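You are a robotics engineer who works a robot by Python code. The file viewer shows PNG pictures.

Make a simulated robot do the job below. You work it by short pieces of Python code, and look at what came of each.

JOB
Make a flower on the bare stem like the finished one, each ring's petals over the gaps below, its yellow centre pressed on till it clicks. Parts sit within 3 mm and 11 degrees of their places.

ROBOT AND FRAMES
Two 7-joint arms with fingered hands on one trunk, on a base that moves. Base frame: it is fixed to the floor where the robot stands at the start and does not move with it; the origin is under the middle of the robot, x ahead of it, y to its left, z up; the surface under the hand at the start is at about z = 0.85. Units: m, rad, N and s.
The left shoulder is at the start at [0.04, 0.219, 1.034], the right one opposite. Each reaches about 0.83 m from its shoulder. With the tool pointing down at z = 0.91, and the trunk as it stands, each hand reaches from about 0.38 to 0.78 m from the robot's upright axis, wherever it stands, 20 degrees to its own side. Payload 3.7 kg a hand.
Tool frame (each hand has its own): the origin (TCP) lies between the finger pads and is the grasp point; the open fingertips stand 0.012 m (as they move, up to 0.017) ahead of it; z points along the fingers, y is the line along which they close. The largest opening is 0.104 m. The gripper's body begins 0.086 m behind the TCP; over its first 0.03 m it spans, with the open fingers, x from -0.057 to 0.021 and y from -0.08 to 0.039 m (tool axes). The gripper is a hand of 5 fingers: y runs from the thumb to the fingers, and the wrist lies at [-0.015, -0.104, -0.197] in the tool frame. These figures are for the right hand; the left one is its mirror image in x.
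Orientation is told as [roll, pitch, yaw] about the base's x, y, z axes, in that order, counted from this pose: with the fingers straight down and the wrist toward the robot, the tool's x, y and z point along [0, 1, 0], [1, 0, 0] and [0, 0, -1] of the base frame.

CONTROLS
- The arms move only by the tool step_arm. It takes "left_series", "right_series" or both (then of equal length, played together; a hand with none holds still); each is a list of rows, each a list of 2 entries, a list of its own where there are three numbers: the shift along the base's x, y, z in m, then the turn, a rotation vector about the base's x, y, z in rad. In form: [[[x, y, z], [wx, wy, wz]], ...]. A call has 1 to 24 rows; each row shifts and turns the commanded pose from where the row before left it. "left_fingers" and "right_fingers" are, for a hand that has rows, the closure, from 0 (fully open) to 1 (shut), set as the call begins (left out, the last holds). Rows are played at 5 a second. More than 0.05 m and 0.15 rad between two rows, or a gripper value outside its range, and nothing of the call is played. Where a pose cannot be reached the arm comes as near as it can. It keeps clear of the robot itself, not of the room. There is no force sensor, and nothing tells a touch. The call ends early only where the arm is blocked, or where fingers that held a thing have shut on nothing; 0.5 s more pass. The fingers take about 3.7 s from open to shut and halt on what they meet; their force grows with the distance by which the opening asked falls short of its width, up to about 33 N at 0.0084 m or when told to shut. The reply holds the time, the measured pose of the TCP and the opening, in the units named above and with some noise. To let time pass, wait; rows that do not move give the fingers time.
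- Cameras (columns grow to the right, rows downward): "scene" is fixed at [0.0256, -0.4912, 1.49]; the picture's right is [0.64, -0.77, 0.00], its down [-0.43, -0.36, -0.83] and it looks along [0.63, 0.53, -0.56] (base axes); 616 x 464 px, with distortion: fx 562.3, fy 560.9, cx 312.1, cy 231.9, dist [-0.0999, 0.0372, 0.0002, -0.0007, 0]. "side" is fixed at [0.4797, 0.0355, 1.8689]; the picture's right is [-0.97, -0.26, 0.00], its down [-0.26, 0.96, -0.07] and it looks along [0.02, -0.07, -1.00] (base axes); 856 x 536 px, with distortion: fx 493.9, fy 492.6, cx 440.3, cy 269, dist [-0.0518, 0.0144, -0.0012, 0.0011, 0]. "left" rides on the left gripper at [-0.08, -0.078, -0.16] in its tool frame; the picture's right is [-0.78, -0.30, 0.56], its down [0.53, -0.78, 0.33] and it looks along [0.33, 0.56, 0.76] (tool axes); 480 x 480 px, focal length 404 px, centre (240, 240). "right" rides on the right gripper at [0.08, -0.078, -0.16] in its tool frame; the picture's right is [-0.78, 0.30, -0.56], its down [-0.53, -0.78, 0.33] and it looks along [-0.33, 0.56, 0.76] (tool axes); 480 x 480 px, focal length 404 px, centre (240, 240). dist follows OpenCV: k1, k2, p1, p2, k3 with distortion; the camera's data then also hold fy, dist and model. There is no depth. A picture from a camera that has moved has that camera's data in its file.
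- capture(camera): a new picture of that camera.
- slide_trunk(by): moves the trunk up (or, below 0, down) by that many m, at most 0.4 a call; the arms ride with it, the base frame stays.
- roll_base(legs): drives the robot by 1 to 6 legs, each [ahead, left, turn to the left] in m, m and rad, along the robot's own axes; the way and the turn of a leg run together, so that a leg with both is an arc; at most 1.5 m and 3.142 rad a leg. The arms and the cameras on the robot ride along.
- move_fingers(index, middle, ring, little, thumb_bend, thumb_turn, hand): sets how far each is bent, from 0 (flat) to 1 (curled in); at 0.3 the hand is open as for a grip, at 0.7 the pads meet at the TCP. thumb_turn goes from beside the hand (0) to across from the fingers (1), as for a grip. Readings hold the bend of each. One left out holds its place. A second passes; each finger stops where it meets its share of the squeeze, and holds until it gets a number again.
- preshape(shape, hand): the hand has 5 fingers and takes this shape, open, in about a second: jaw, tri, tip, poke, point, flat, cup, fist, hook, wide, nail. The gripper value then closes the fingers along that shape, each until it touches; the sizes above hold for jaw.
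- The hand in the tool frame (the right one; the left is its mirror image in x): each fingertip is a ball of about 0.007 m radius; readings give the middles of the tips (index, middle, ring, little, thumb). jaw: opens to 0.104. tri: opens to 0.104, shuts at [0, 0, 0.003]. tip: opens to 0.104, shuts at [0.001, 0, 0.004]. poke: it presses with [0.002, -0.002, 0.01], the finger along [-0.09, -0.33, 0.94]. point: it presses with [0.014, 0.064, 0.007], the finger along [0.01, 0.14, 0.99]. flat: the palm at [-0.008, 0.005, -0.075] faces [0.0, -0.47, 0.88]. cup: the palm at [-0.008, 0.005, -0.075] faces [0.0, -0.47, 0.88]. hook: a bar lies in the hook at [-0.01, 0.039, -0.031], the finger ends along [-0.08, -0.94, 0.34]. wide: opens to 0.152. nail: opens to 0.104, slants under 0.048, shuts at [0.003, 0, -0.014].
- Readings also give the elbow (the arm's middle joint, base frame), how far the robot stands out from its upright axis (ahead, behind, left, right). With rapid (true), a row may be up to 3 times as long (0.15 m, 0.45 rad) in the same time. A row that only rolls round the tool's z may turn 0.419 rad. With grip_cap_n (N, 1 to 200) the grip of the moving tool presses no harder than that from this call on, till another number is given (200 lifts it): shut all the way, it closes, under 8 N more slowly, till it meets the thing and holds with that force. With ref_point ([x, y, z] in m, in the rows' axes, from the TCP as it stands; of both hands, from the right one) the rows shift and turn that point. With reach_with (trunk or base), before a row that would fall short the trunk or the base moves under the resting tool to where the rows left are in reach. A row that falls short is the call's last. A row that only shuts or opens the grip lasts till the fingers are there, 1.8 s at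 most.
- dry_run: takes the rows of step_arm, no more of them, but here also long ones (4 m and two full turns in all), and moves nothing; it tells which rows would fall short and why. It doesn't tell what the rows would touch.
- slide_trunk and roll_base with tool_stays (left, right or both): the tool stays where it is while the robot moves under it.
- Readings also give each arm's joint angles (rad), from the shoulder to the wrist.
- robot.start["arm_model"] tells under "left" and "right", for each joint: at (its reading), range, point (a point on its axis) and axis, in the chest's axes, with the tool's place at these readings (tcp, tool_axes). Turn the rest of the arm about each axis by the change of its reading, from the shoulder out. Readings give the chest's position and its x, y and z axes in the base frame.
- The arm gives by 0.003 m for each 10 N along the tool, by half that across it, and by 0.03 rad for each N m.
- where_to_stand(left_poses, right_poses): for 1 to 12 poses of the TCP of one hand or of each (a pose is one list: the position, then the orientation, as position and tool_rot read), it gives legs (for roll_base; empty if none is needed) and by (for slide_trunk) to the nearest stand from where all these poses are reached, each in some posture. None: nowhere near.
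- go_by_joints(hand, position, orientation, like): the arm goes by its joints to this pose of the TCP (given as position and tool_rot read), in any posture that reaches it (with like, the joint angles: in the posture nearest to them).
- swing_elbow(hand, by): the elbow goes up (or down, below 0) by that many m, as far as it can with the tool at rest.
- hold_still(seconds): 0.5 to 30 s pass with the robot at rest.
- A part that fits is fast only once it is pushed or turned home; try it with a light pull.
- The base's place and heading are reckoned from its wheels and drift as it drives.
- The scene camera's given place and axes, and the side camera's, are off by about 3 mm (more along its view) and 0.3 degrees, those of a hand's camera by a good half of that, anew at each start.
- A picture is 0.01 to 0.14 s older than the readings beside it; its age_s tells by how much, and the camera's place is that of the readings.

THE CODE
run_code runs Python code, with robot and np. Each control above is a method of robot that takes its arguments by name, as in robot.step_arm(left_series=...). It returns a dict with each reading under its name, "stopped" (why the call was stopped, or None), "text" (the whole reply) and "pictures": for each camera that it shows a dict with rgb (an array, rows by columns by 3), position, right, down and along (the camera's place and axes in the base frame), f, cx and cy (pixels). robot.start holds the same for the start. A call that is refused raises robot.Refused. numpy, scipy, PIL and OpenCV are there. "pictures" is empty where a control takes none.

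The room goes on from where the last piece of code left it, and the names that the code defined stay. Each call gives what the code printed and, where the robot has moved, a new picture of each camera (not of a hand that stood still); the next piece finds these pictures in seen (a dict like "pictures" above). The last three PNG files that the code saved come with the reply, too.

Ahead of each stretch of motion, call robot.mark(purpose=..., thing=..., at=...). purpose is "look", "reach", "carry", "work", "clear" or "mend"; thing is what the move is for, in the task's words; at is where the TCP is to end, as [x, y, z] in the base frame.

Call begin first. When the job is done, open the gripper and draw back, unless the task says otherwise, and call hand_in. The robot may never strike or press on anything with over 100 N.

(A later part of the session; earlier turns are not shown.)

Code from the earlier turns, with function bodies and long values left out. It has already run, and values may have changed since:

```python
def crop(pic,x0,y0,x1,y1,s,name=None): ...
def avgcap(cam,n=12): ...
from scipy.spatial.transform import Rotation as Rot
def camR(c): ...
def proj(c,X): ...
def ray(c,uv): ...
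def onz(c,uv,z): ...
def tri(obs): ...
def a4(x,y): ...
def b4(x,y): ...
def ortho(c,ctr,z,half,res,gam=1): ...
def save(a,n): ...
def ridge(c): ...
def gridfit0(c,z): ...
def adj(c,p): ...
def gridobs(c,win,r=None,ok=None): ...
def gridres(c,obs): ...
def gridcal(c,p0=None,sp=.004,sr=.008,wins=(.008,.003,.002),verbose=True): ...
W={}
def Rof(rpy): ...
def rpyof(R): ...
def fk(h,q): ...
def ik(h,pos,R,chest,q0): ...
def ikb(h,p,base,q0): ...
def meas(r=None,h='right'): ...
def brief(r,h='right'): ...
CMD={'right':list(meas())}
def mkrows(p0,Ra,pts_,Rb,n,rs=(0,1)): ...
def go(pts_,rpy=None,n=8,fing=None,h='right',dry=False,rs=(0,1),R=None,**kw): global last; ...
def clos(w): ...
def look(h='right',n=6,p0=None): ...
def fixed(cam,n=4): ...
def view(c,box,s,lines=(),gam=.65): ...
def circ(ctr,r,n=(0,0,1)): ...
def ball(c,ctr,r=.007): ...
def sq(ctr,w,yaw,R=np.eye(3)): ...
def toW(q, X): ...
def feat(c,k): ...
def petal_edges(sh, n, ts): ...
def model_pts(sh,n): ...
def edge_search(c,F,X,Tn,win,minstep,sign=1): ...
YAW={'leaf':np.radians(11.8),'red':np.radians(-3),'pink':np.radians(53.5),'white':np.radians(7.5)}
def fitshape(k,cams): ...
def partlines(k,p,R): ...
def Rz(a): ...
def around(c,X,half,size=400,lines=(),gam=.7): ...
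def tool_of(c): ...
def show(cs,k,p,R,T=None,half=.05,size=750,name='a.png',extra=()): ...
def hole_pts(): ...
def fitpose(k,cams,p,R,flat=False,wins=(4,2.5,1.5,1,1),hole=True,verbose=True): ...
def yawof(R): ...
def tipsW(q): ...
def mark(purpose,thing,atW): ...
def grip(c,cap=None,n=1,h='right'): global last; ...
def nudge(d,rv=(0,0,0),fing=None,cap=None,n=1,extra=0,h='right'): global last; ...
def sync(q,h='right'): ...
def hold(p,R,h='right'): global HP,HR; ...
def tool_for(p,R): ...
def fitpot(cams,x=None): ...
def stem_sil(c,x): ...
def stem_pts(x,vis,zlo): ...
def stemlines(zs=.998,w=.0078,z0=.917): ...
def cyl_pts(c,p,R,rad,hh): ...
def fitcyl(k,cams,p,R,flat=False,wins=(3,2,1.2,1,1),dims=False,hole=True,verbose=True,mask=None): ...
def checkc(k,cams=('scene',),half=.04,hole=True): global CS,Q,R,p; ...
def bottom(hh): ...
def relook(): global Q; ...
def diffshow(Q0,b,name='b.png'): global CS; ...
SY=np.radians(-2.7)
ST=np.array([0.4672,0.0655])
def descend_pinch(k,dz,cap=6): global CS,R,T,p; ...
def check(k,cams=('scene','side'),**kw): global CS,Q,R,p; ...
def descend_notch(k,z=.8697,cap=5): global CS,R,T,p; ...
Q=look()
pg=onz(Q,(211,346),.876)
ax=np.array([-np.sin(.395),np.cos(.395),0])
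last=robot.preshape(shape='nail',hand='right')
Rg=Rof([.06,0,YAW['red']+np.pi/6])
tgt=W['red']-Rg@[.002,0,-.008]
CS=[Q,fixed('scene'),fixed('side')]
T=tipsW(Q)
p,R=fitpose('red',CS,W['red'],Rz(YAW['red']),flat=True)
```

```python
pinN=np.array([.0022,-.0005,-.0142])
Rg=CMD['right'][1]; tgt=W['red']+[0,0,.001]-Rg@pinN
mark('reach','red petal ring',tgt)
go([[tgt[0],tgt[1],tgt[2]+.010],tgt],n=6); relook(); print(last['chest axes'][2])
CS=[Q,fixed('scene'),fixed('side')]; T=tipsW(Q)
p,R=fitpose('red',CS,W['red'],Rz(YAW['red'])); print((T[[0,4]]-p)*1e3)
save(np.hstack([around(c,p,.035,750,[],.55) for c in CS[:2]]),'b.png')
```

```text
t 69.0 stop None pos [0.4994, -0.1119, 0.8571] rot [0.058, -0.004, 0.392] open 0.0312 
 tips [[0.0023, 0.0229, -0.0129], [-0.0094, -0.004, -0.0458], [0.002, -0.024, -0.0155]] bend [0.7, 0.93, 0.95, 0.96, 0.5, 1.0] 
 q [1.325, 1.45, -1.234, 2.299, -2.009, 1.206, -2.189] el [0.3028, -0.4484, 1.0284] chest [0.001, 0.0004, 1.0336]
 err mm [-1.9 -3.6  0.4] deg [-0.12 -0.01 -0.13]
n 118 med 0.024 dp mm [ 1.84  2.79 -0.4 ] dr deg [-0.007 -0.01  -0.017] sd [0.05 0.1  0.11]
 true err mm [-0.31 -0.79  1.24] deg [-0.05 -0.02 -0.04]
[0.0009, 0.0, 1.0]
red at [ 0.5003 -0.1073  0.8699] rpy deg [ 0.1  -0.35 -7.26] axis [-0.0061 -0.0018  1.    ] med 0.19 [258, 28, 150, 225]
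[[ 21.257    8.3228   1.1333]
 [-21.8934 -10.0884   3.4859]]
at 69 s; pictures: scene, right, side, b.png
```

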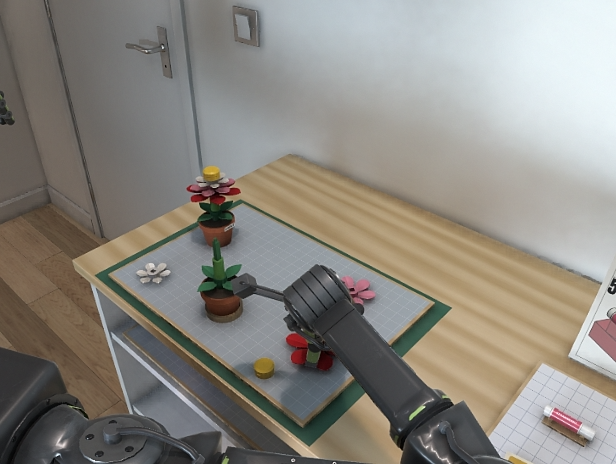

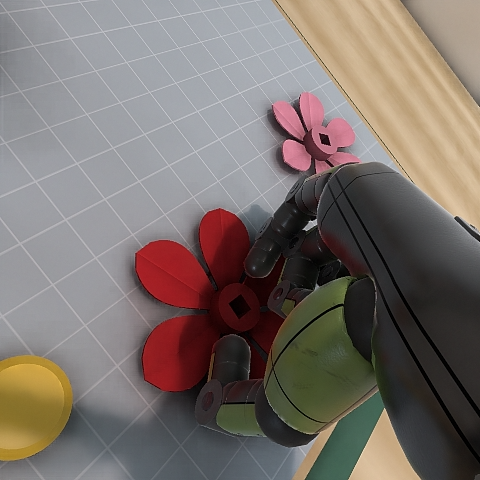

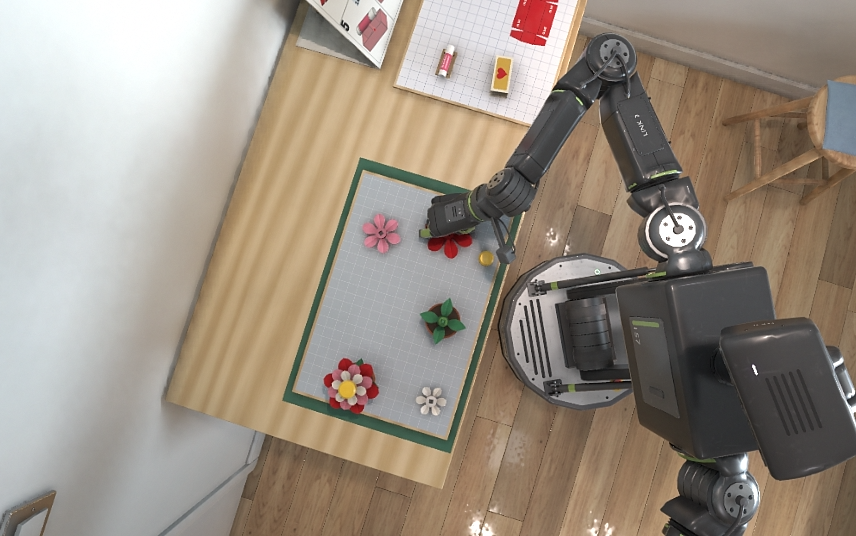

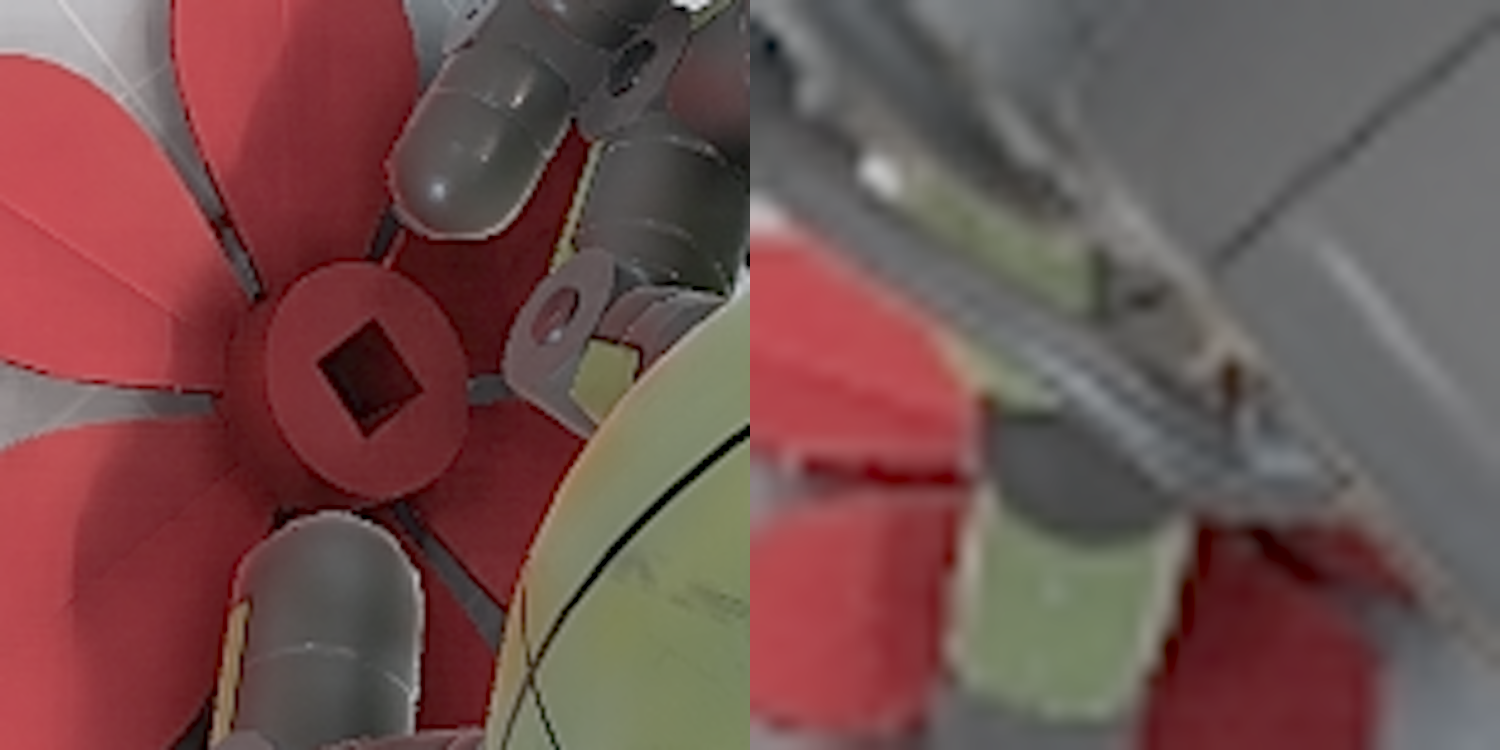

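```python
nudge(np.array([.0003,.0008,-.0025])); relook(); print(last['chest axes'][2])
CS=[Q,fixed('scene'),fixed('side')]; T=tipsW(Q)
p,R=fitpose('red',CS,W['red'],Rz(YAW['red'])); print((T[[0,4]]-p)*1e3)
save(np.hstack([around(c,p,.035,750,[],.55) for c in CS[:2]]),'b.png')
```

```text
t 69.6 stop None pos [0.4996, -0.1105, 0.8568] rot [0.06, -0.007, 0.393] open 0.0317 
 tips [[0.0018, 0.0229, -0.0143], [-0.0094, -0.004, -0.0458], [0.0004, -0.0241, -0.0152]] bend [0.7, 0.93, 0.95, 0.96, 0.5, 1.0] 
 q [1.321, 1.447, -1.236, 2.297, -2.016, 1.203, -2.185] el [0.3043, -0.4471, 1.0256] chest [0.0007, 0.0004, 1.0337]
n 117 med 0.026 dp mm [1.97 3.23 1.48] dr deg [-0.002 -0.053  0.017] sd [0.04 0.1  0.11]
 true err mm [0.1  0.16 1.32] deg [ 0.06 -0.1  -0.02]
[0.0006, 0.0, 1.0]
red at [ 0.5005 -0.1071  0.8699] rpy deg [-0.23  0.35 -6.4 ] axis [0.006 0.004 1.   ] med 0.18 [234, 28, 141, 215]
[[ 21.6546   8.5692   1.3603]
 [-21.2056 -10.7836   1.8569]]
at 70 s; pictures: scene, side, b.png
```

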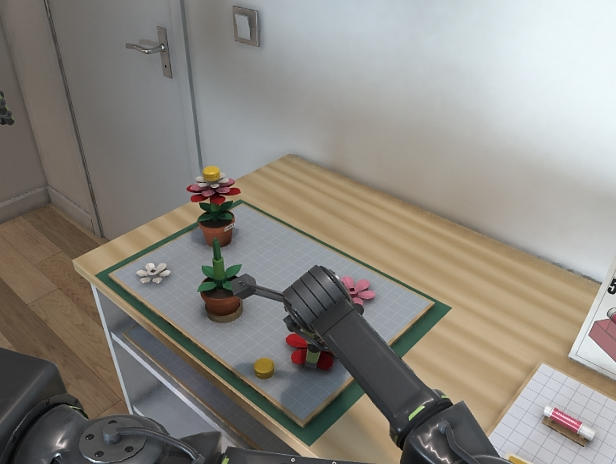

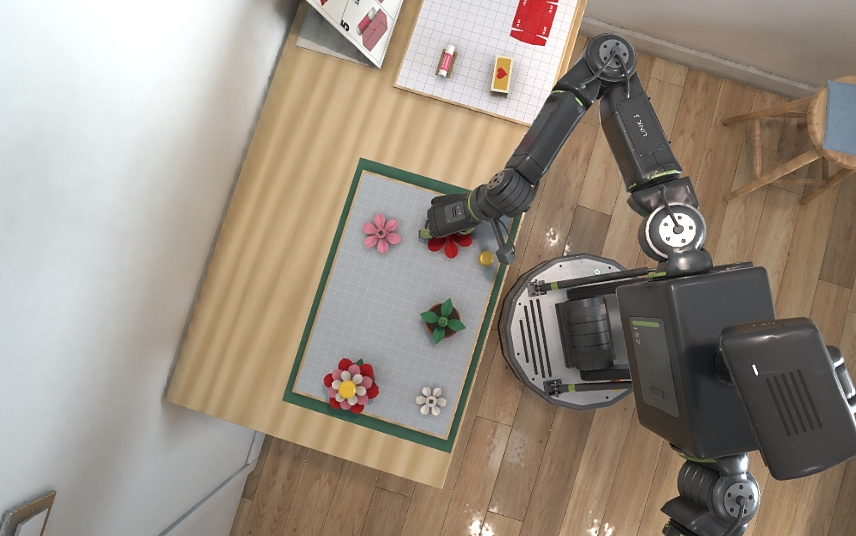

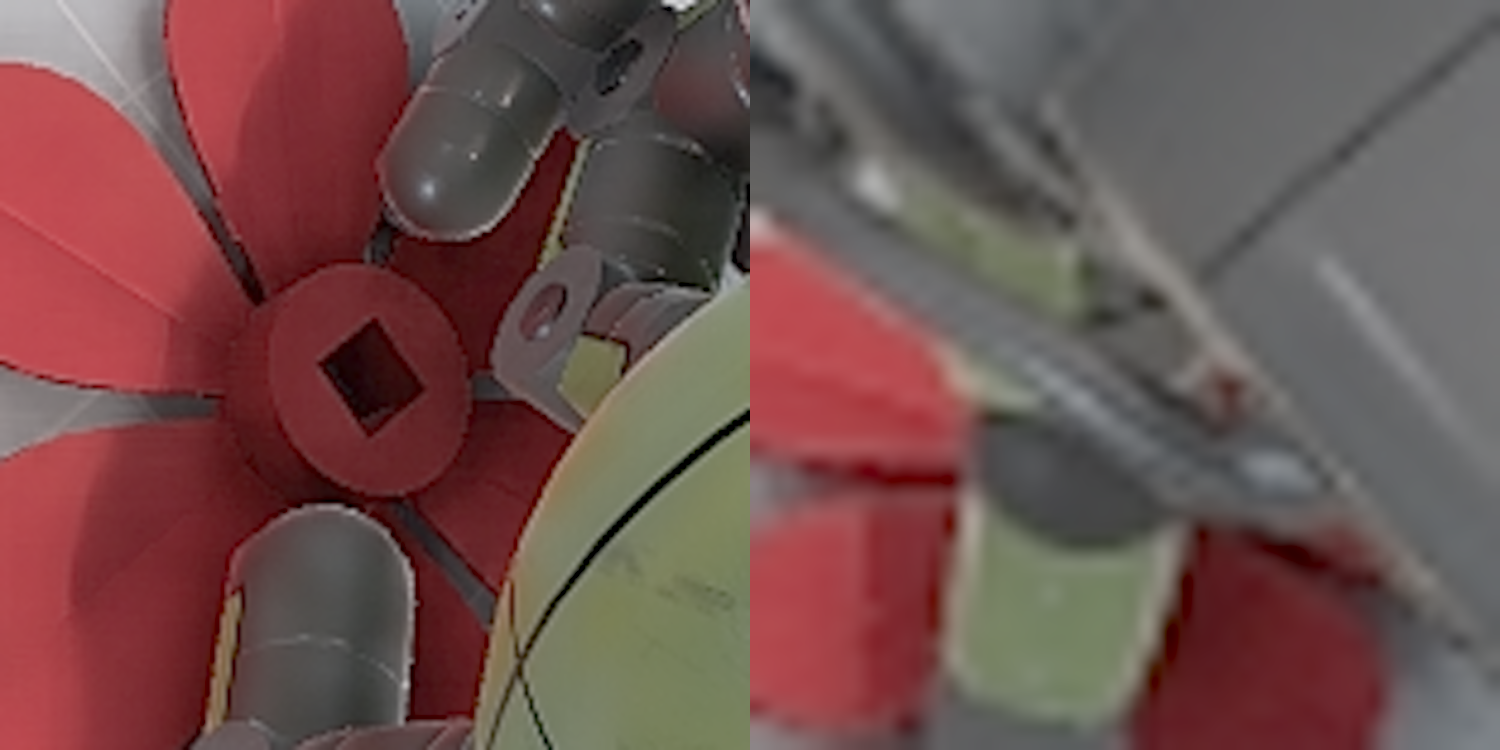

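```python
p_before=CMD['right'][0].copy()
nudge(np.array([0,0,-.0005]),fing=1,cap=5,extra=5)
relook(); CS=[Q,fixed('scene'),fixed('side')]; T=tipsW(Q); print((CMD['right'][0]-p_before)*1e3,last['chest axes'][2])
p,R=fitpose('red',CS,p,R); hold(p,R); print((T[[0,4]]-p)*1e3)
save(np.hstack([around(c,p,.035,750,[],.55) for c in CS[:2]]),'b.png')
```

```text
t 71.8 stop None pos [0.4982, -0.1105, 0.8547] rot [0.059, -0.004, 0.394] open 0.0168 
 tips [[0.0033, 0.0146, -0.0144], [-0.0084, -0.0038, -0.0568], [0.0018, -0.0171, -0.0146]] bend [0.73, 0.99, 1.0, 1.0, 0.5, 1.0] 
 q [1.319, 1.445, -1.236, 2.299, -2.019, 1.203, -2.183] el [0.3031, -0.4492, 1.0273] chest [0.0011, 0.0001, 1.0326]
n 117 med 0.027 dp mm [ 1.34  2.53 -0.71] dr deg [-0.158 -0.001  0.016] sd [0.04 0.1  0.11]
 true err mm [-0.86  0.8  -0.49] deg [-0.01  0.06  0.08]
[-0.8622  0.7975 -0.9913] [0.0003, 0.0, 1.0]
red at [ 0.5005 -0.1068  0.8699] rpy deg [ 0.11 -0.26 -5.69] axis [-0.0046 -0.0019  1.    ] med 0.17 [216, 25, 136, 206]
 in hand [  1.39   0.2  -14.09] [ -3.02  -1.58 -28.26]
[[ 12.5623   7.2757   0.5079]
 [-16.1209  -6.3055   0.4376]]
at 72 s; pictures: scene, right, side, b.png
```

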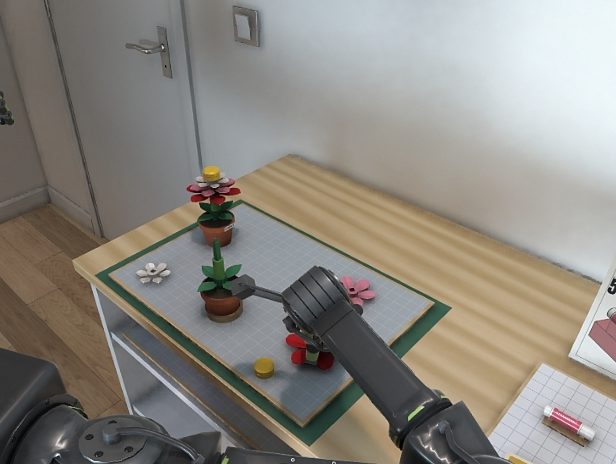

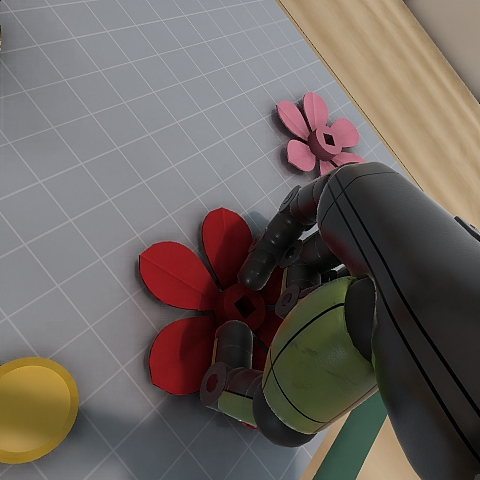

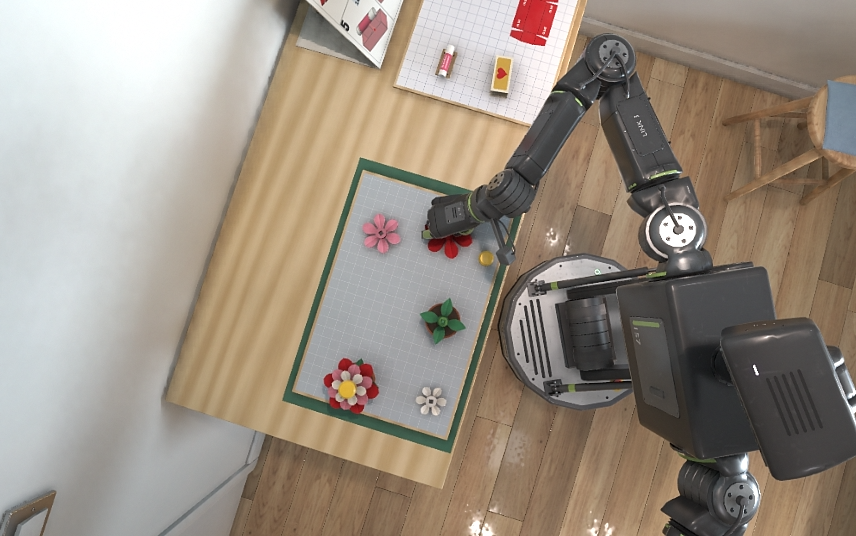

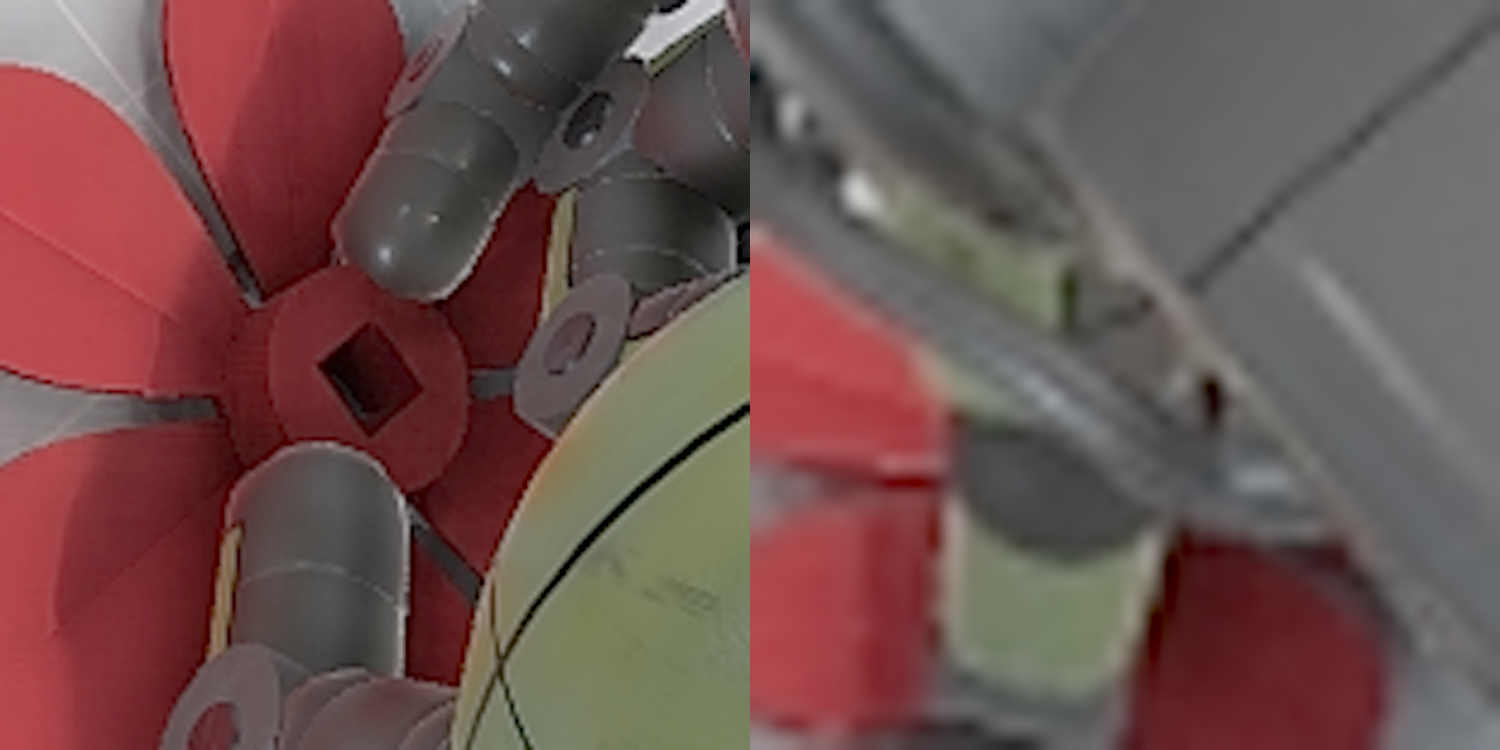

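```python
mark('carry','red petal ring',[*ST,.965])
Q0=Q
go(CMD['right'][0]+[0,0,.016],n=3)
check('red')
diffshow(Q0,p)
```

```text
t 72.8 stop None pos [0.4994, -0.112, 0.8695] rot [0.059, -0.005, 0.394] open 0.0162 
 tips [[0.0039, 0.0148, -0.0133], [-0.0084, -0.0038, -0.0568], [0.003, -0.0176, -0.0146]] bend [0.73, 0.99, 1.0, 1.0, 0.5, 1.0] 
 q [1.349, 1.442, -1.206, 2.29, -1.97, 1.241, -2.204] el [0.3056, -0.4466, 1.0257] chest [0.0005, 0.0007, 1.0341]
 err mm [-1.2 -4.6 -2.3] deg [-0.04  0.03 -0.04]
n 127 med 0.023 dp mm [1.44 2.97 0.03] dr deg [ 0.081  0.015 -0.023] sd [0.05 0.09 0.1 ]
 true err mm [ 1.33 -0.9  -0.94] deg [-0.03  0.06 -0.03]
red at [ 0.502  -0.1076  0.8838] rpy deg [ 0.66 -0.74 -5.73] axis [-0.013  -0.0114  0.9999] med 0.22 [226, 23]
 in hand [  1.35   0.4  -12.96] [ -2.4   -2.06 -28.25]
red at [ 0.5019 -0.1076  0.8841] rpy deg [ 0.26 -0.71 -5.81] axis [-0.0124 -0.0045  0.9999] med 0.19 [227, 25, 145, 200]
 in hand [  1.4    0.34 -13.21] [ -2.79  -2.07 -28.32]
 bottom - stem mm [  34.85 -173.02] z bottom 0.8721 yaw diff -3.11
at 73 s; pictures: scene, right, side, a.png, b.png
```

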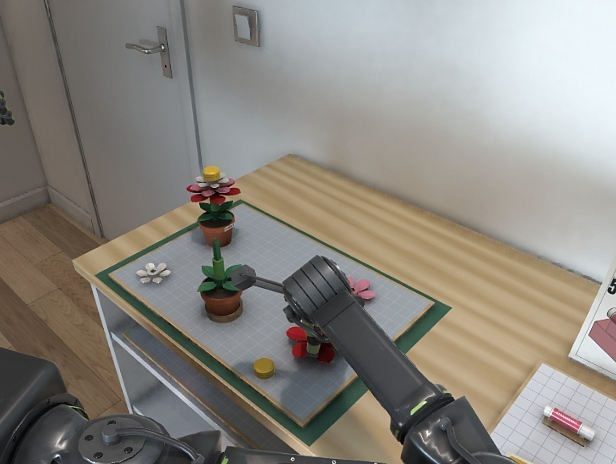

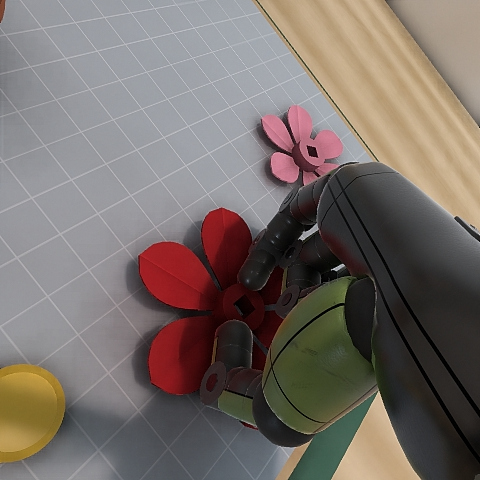

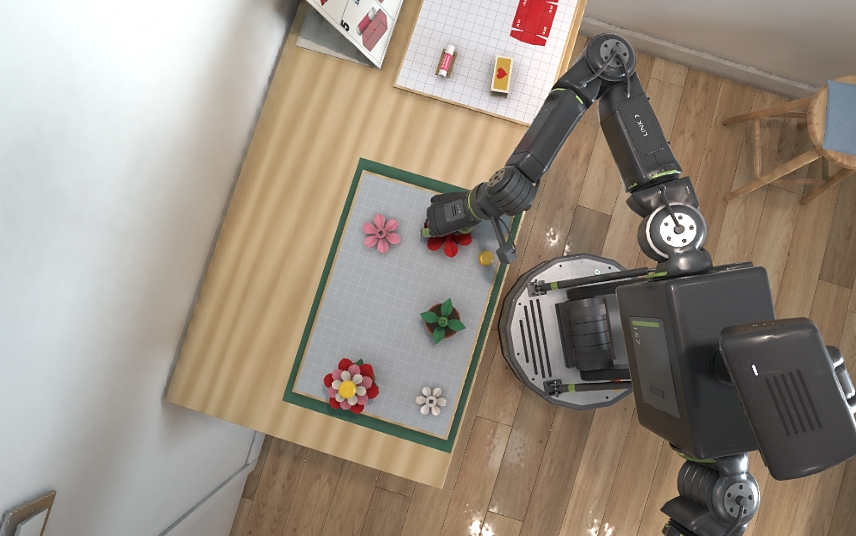

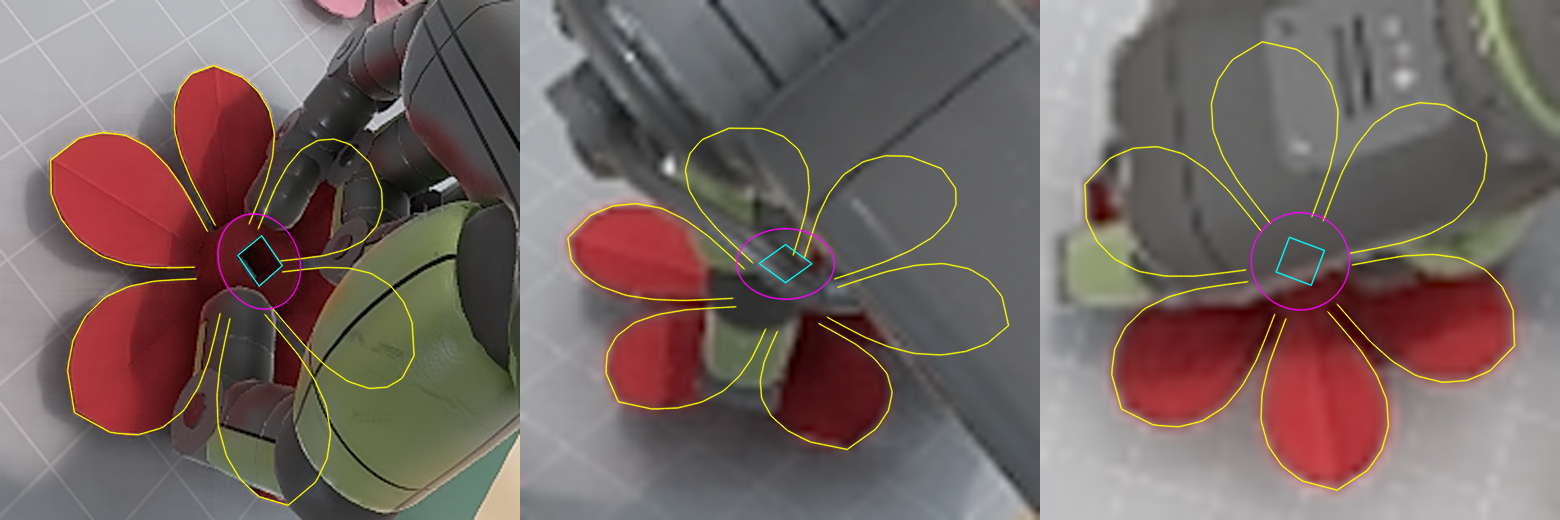

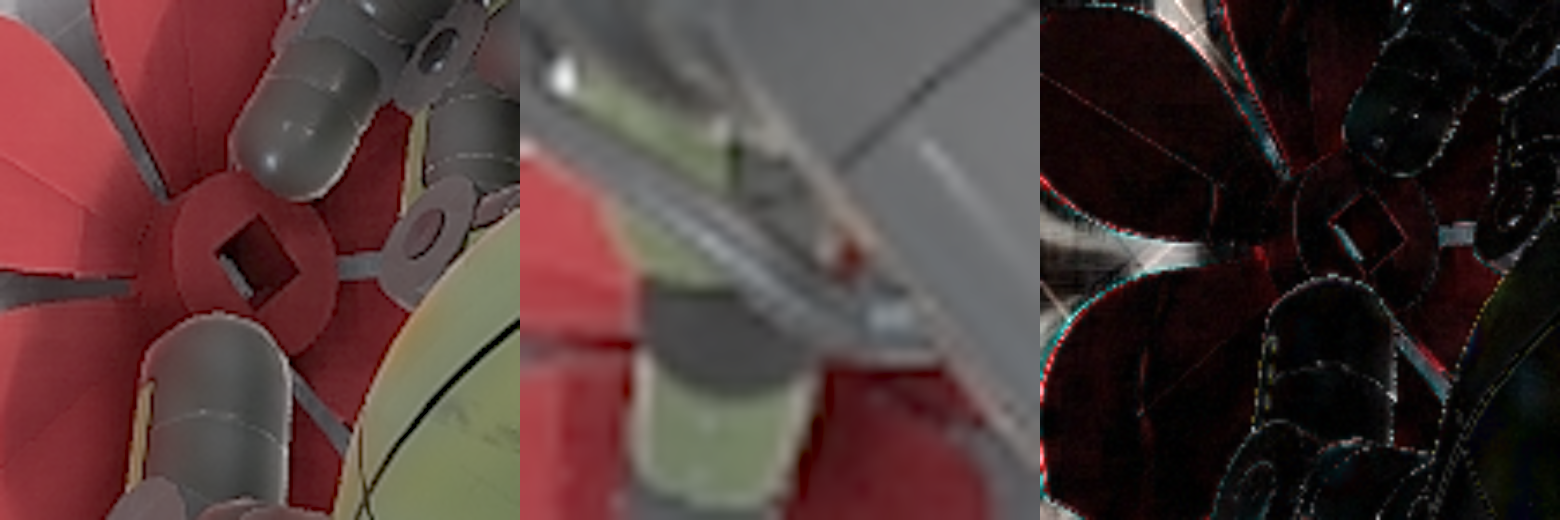

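```python
Q0=Q
tp,tR=tool_for([*ST,1.027],Rz(SY)); p0=CMD['right'][0]
path=[p0+[-.002,.004,.04],[.487,-.06,.99],[.474,.01,1.022],tp+[0,-.008,.006],tp]
go(path,R=tR,n=18,rs=(.1,.8))
check('red')
```

```text
t 76.8 stop None pos [0.4654, 0.0609, 1.0123] rot [0.057, 0.009, 0.449] open 0.0161 
 tips [[0.0039, 0.0148, -0.0133], [-0.0084, -0.0038, -0.0568], [0.0019, -0.0178, -0.0153]] bend [0.73, 0.99, 1.0, 1.0, 0.5, 1.0] 
 q [1.74, 0.731, -1.141, 2.019, -1.815, 1.745, -1.95] el [0.4266, -0.2673, 1.0843] chest [0.0009, 0.0018, 1.0337]
 err mm [-1.6 -3.9 -1.4] deg [-0.16 -0.05  0.04]
n 199 med 0.018 dp mm [ 1.43  3.81 -0.65] dr deg [-0.074  0.005 -0.012] sd [0.11 0.1  0.09]
 true err mm [-0.52  0.46 -1.17] deg [-0.14 -0.07  0.08]
red at [0.4664 0.0656 1.0256] rpy deg [ 0.09 -0.89 -0.32] axis [-0.0155 -0.0016  0.9999] med 0.15 [228, 16]
 in hand [  1.17  -0.03 -13.01] [ -2.63  -2.77 -25.98]
red at [0.4663 0.0657 1.0259] rpy deg [-0.13 -0.76 -0.36] axis [-0.0133  0.0023  0.9999] med 0.16 [226, 17, 269, 169]
 in hand [  1.26  -0.1  -13.27] [ -2.85  -2.65 -26.04]
 bottom - stem mm [-0.71  0.14] z bottom 1.0139 yaw diff 2.34
at 77 s; pictures: scene, right, side, a.png
```

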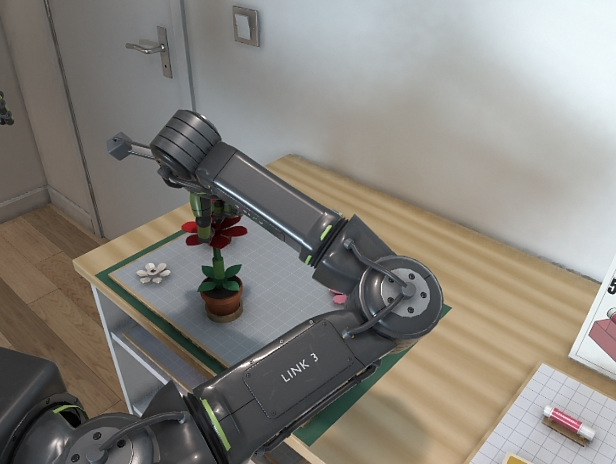

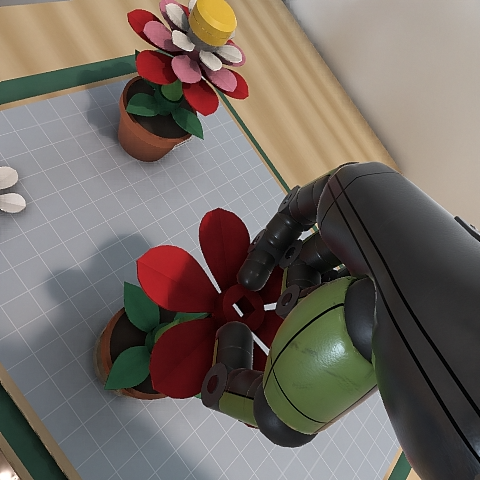

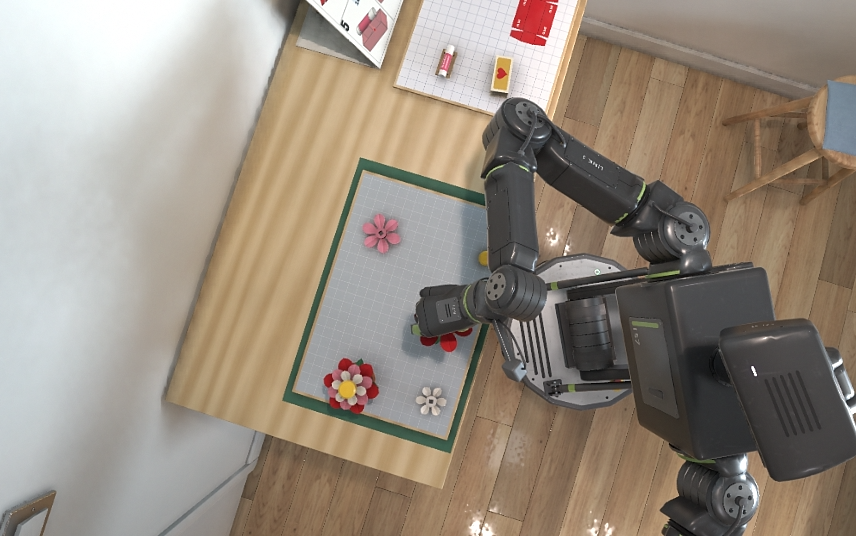

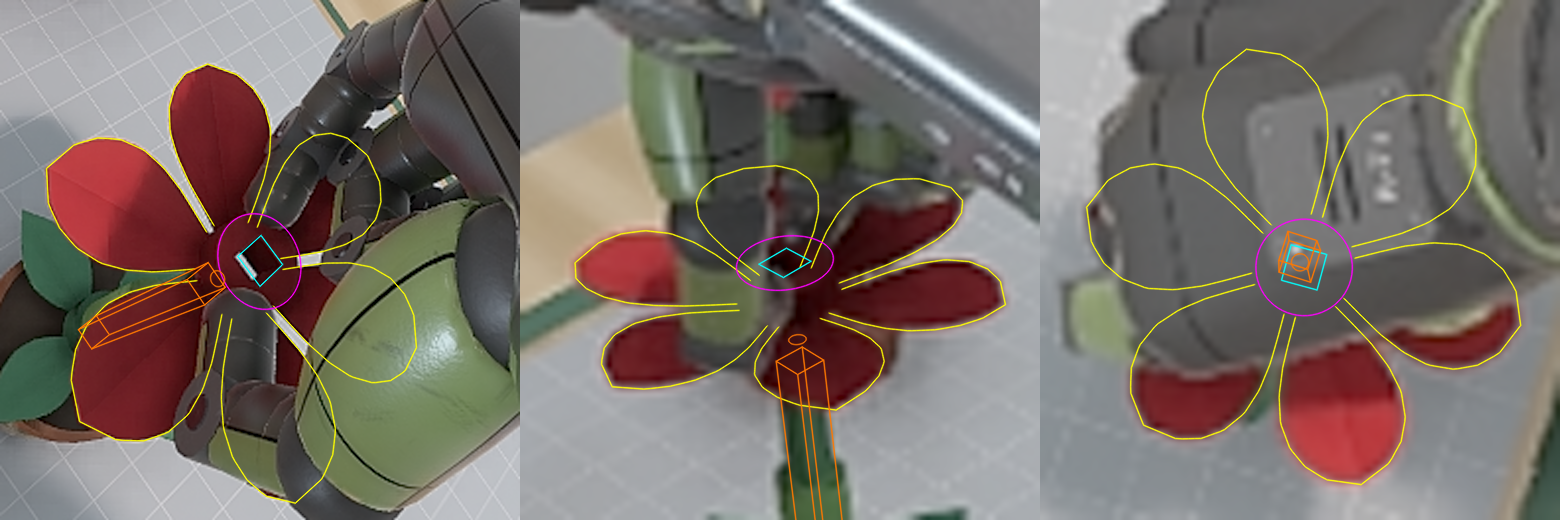

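```python
def lower(k,zb,yaw,n=4):
    tp,tR=tool_for([*ST,zb+.012],Rz(yaw)); p0=CMD['right'][0]
    go([[tp[0],tp[1],p0[2]+(tp[2]-p0[2])*.4],tp],R=tR,n=n,rs=(0,.5)); check(k)
    return (p-R[:,2]*.012)
b=lower('red',1.002,SY)
save(around(Q,p,.016,800,[],.45),'b.png')
```

```text
t 78.2 stop None pos [0.4655, 0.0617, 1.0002] rot [0.068, 0.021, 0.41] open 0.0161 
 tips [[0.0039, 0.0148, -0.0133], [-0.0084, -0.0038, -0.0568], [0.0019, -0.0178, -0.0153]] bend [0.73, 0.99, 1.0, 1.0, 0.5, 1.0] 
 q [1.721, 0.731, -1.155, 2.03, -1.833, 1.747, -1.902] el [0.4272, -0.2692, 1.0781] chest [0.0009, 0.0018, 1.0337]
 err mm [-1.7 -3.4 -0.5] deg [0.12 0.14 0.05]
n 199 med 0.019 dp mm [0.39 1.9  0.37] dr deg [-0.002 -0.026  0.06 ] sd [0.1  0.1  0.09]
 true err mm [0.14 0.44 0.34] deg [-0.01  0.18  0.14]
red at [0.4675 0.0659 1.014 ] rpy deg [ 0.27  0.07 -2.47] axis [ 0.0012 -0.0046  1.    ] med 0.16 [228, 21]
 in hand [  1.16  -0.01 -12.98] [ -2.57  -2.75 -25.94]
red at [0.4673 0.0659 1.0145] rpy deg [-0.11  0.3  -2.57] axis [0.0053 0.0019 1.    ] med 0.17 [227, 22, 257, 163]
 in hand [  1.3   -0.15 -13.41] [ -2.95  -2.53 -26.05]
 bottom - stem mm [0.05 0.43] z bottom 1.0025 yaw diff 0.13
at 78 s; pictures: scene, right, side, a.png, b.png
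```

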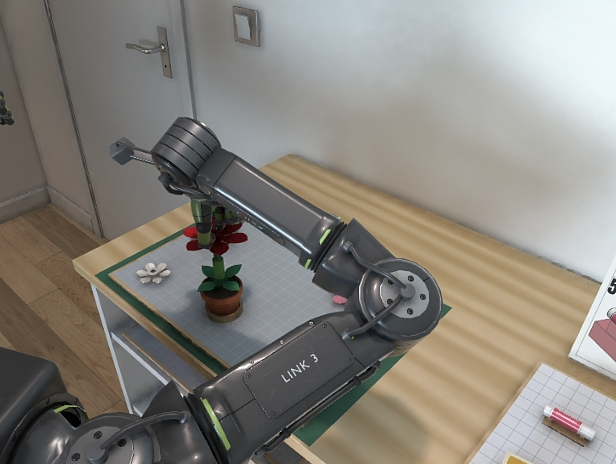

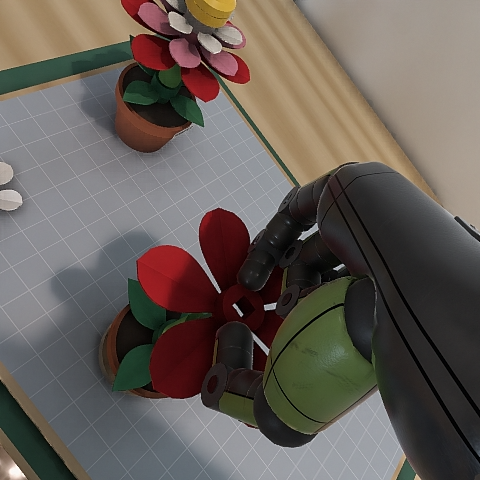

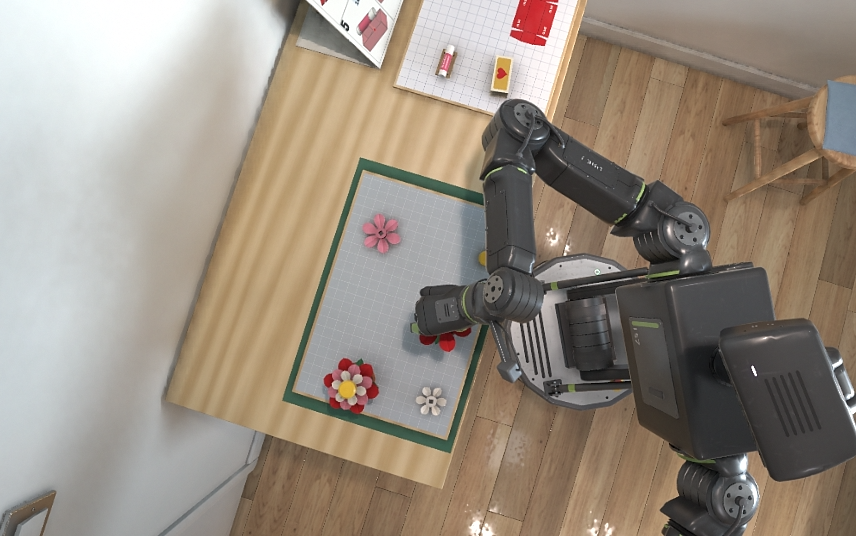

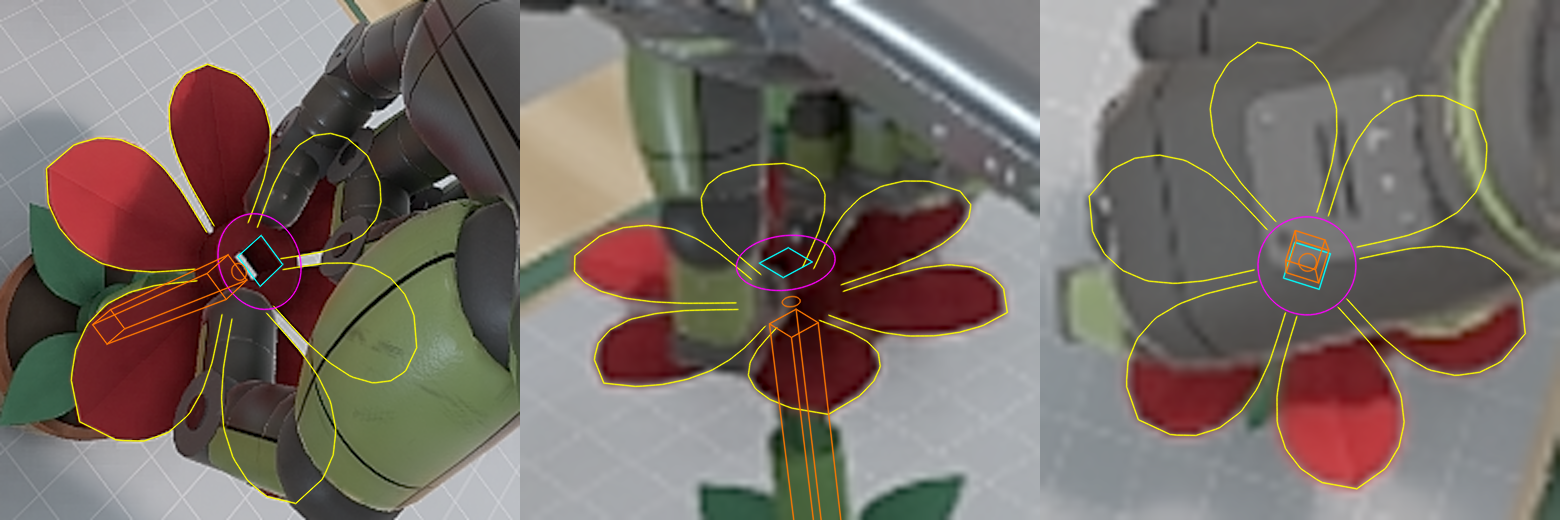

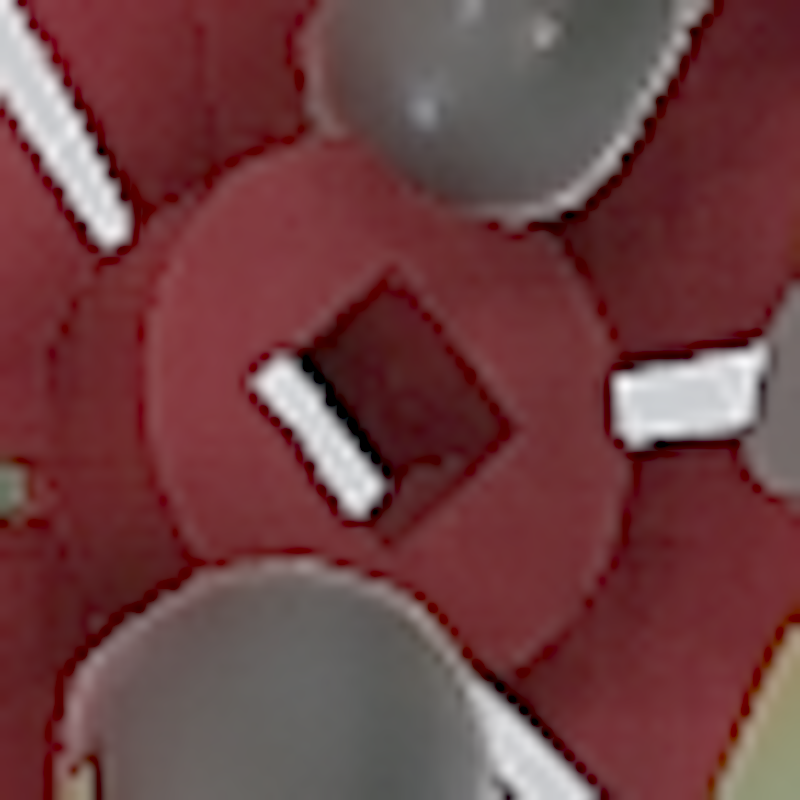

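```python
p0=CMD['right'][0]; d=np.r_[ST-b[:2],0]
go([p0+d+[0,0,-.003],p0+d+[0,0,-.0105]],n=5); check('red')
save(around(Q,p,.016,800,[],.45),'b.png')
```

```text
t 79.5 stop None pos [0.4648, 0.0634, 0.9909] rot [0.068, 0.021, 0.41] open 0.0162 
 tips [[0.0039, 0.0148, -0.0133], [-0.0084, -0.0038, -0.0568], [0.0019, -0.0178, -0.0153]] bend [0.73, 0.99, 1.0, 1.0, 0.5, 1.0] 
 q [1.702, 0.738, -1.166, 2.047, -1.85, 1.733, -1.894] el [0.4289, -0.2714, 1.0757] chest [0.0009, 0.0018, 1.0337]
 err mm [-2.5 -1.7  0.4] deg [ 0.14 -0.04 -0.09]
n 197 med 0.018 dp mm [0.67 3.03 0.5 ] dr deg [-0.018  0.06   0.05 ] sd [0.1  0.1  0.08]
 true err mm [-0.24  0.53  0.89] deg [ 0.03 -0.04 -0.  ]
red at [0.4673 0.066  1.0042] rpy deg [ 0.48 -0.01 -1.95] axis [-0.0002 -0.0084  1.    ] med 0.18 [225, 28]
 in hand [  1.06   0.06 -12.78] [ -2.41  -2.75 -25.42]
red at [0.467  0.0661 1.005 ] rpy deg [-0.28  0.16 -2.11] axis [0.0027 0.0049 1.    ] med 0.18 [224, 28, 255, 163]
 in hand [  1.31  -0.17 -13.5 ] [ -3.17  -2.62 -25.58]
 bottom - stem mm [-0.23  0.5 ] z bottom 0.993 yaw diff 0.59
at 79 s; pictures: scene, right, side, a.png, b.png
```

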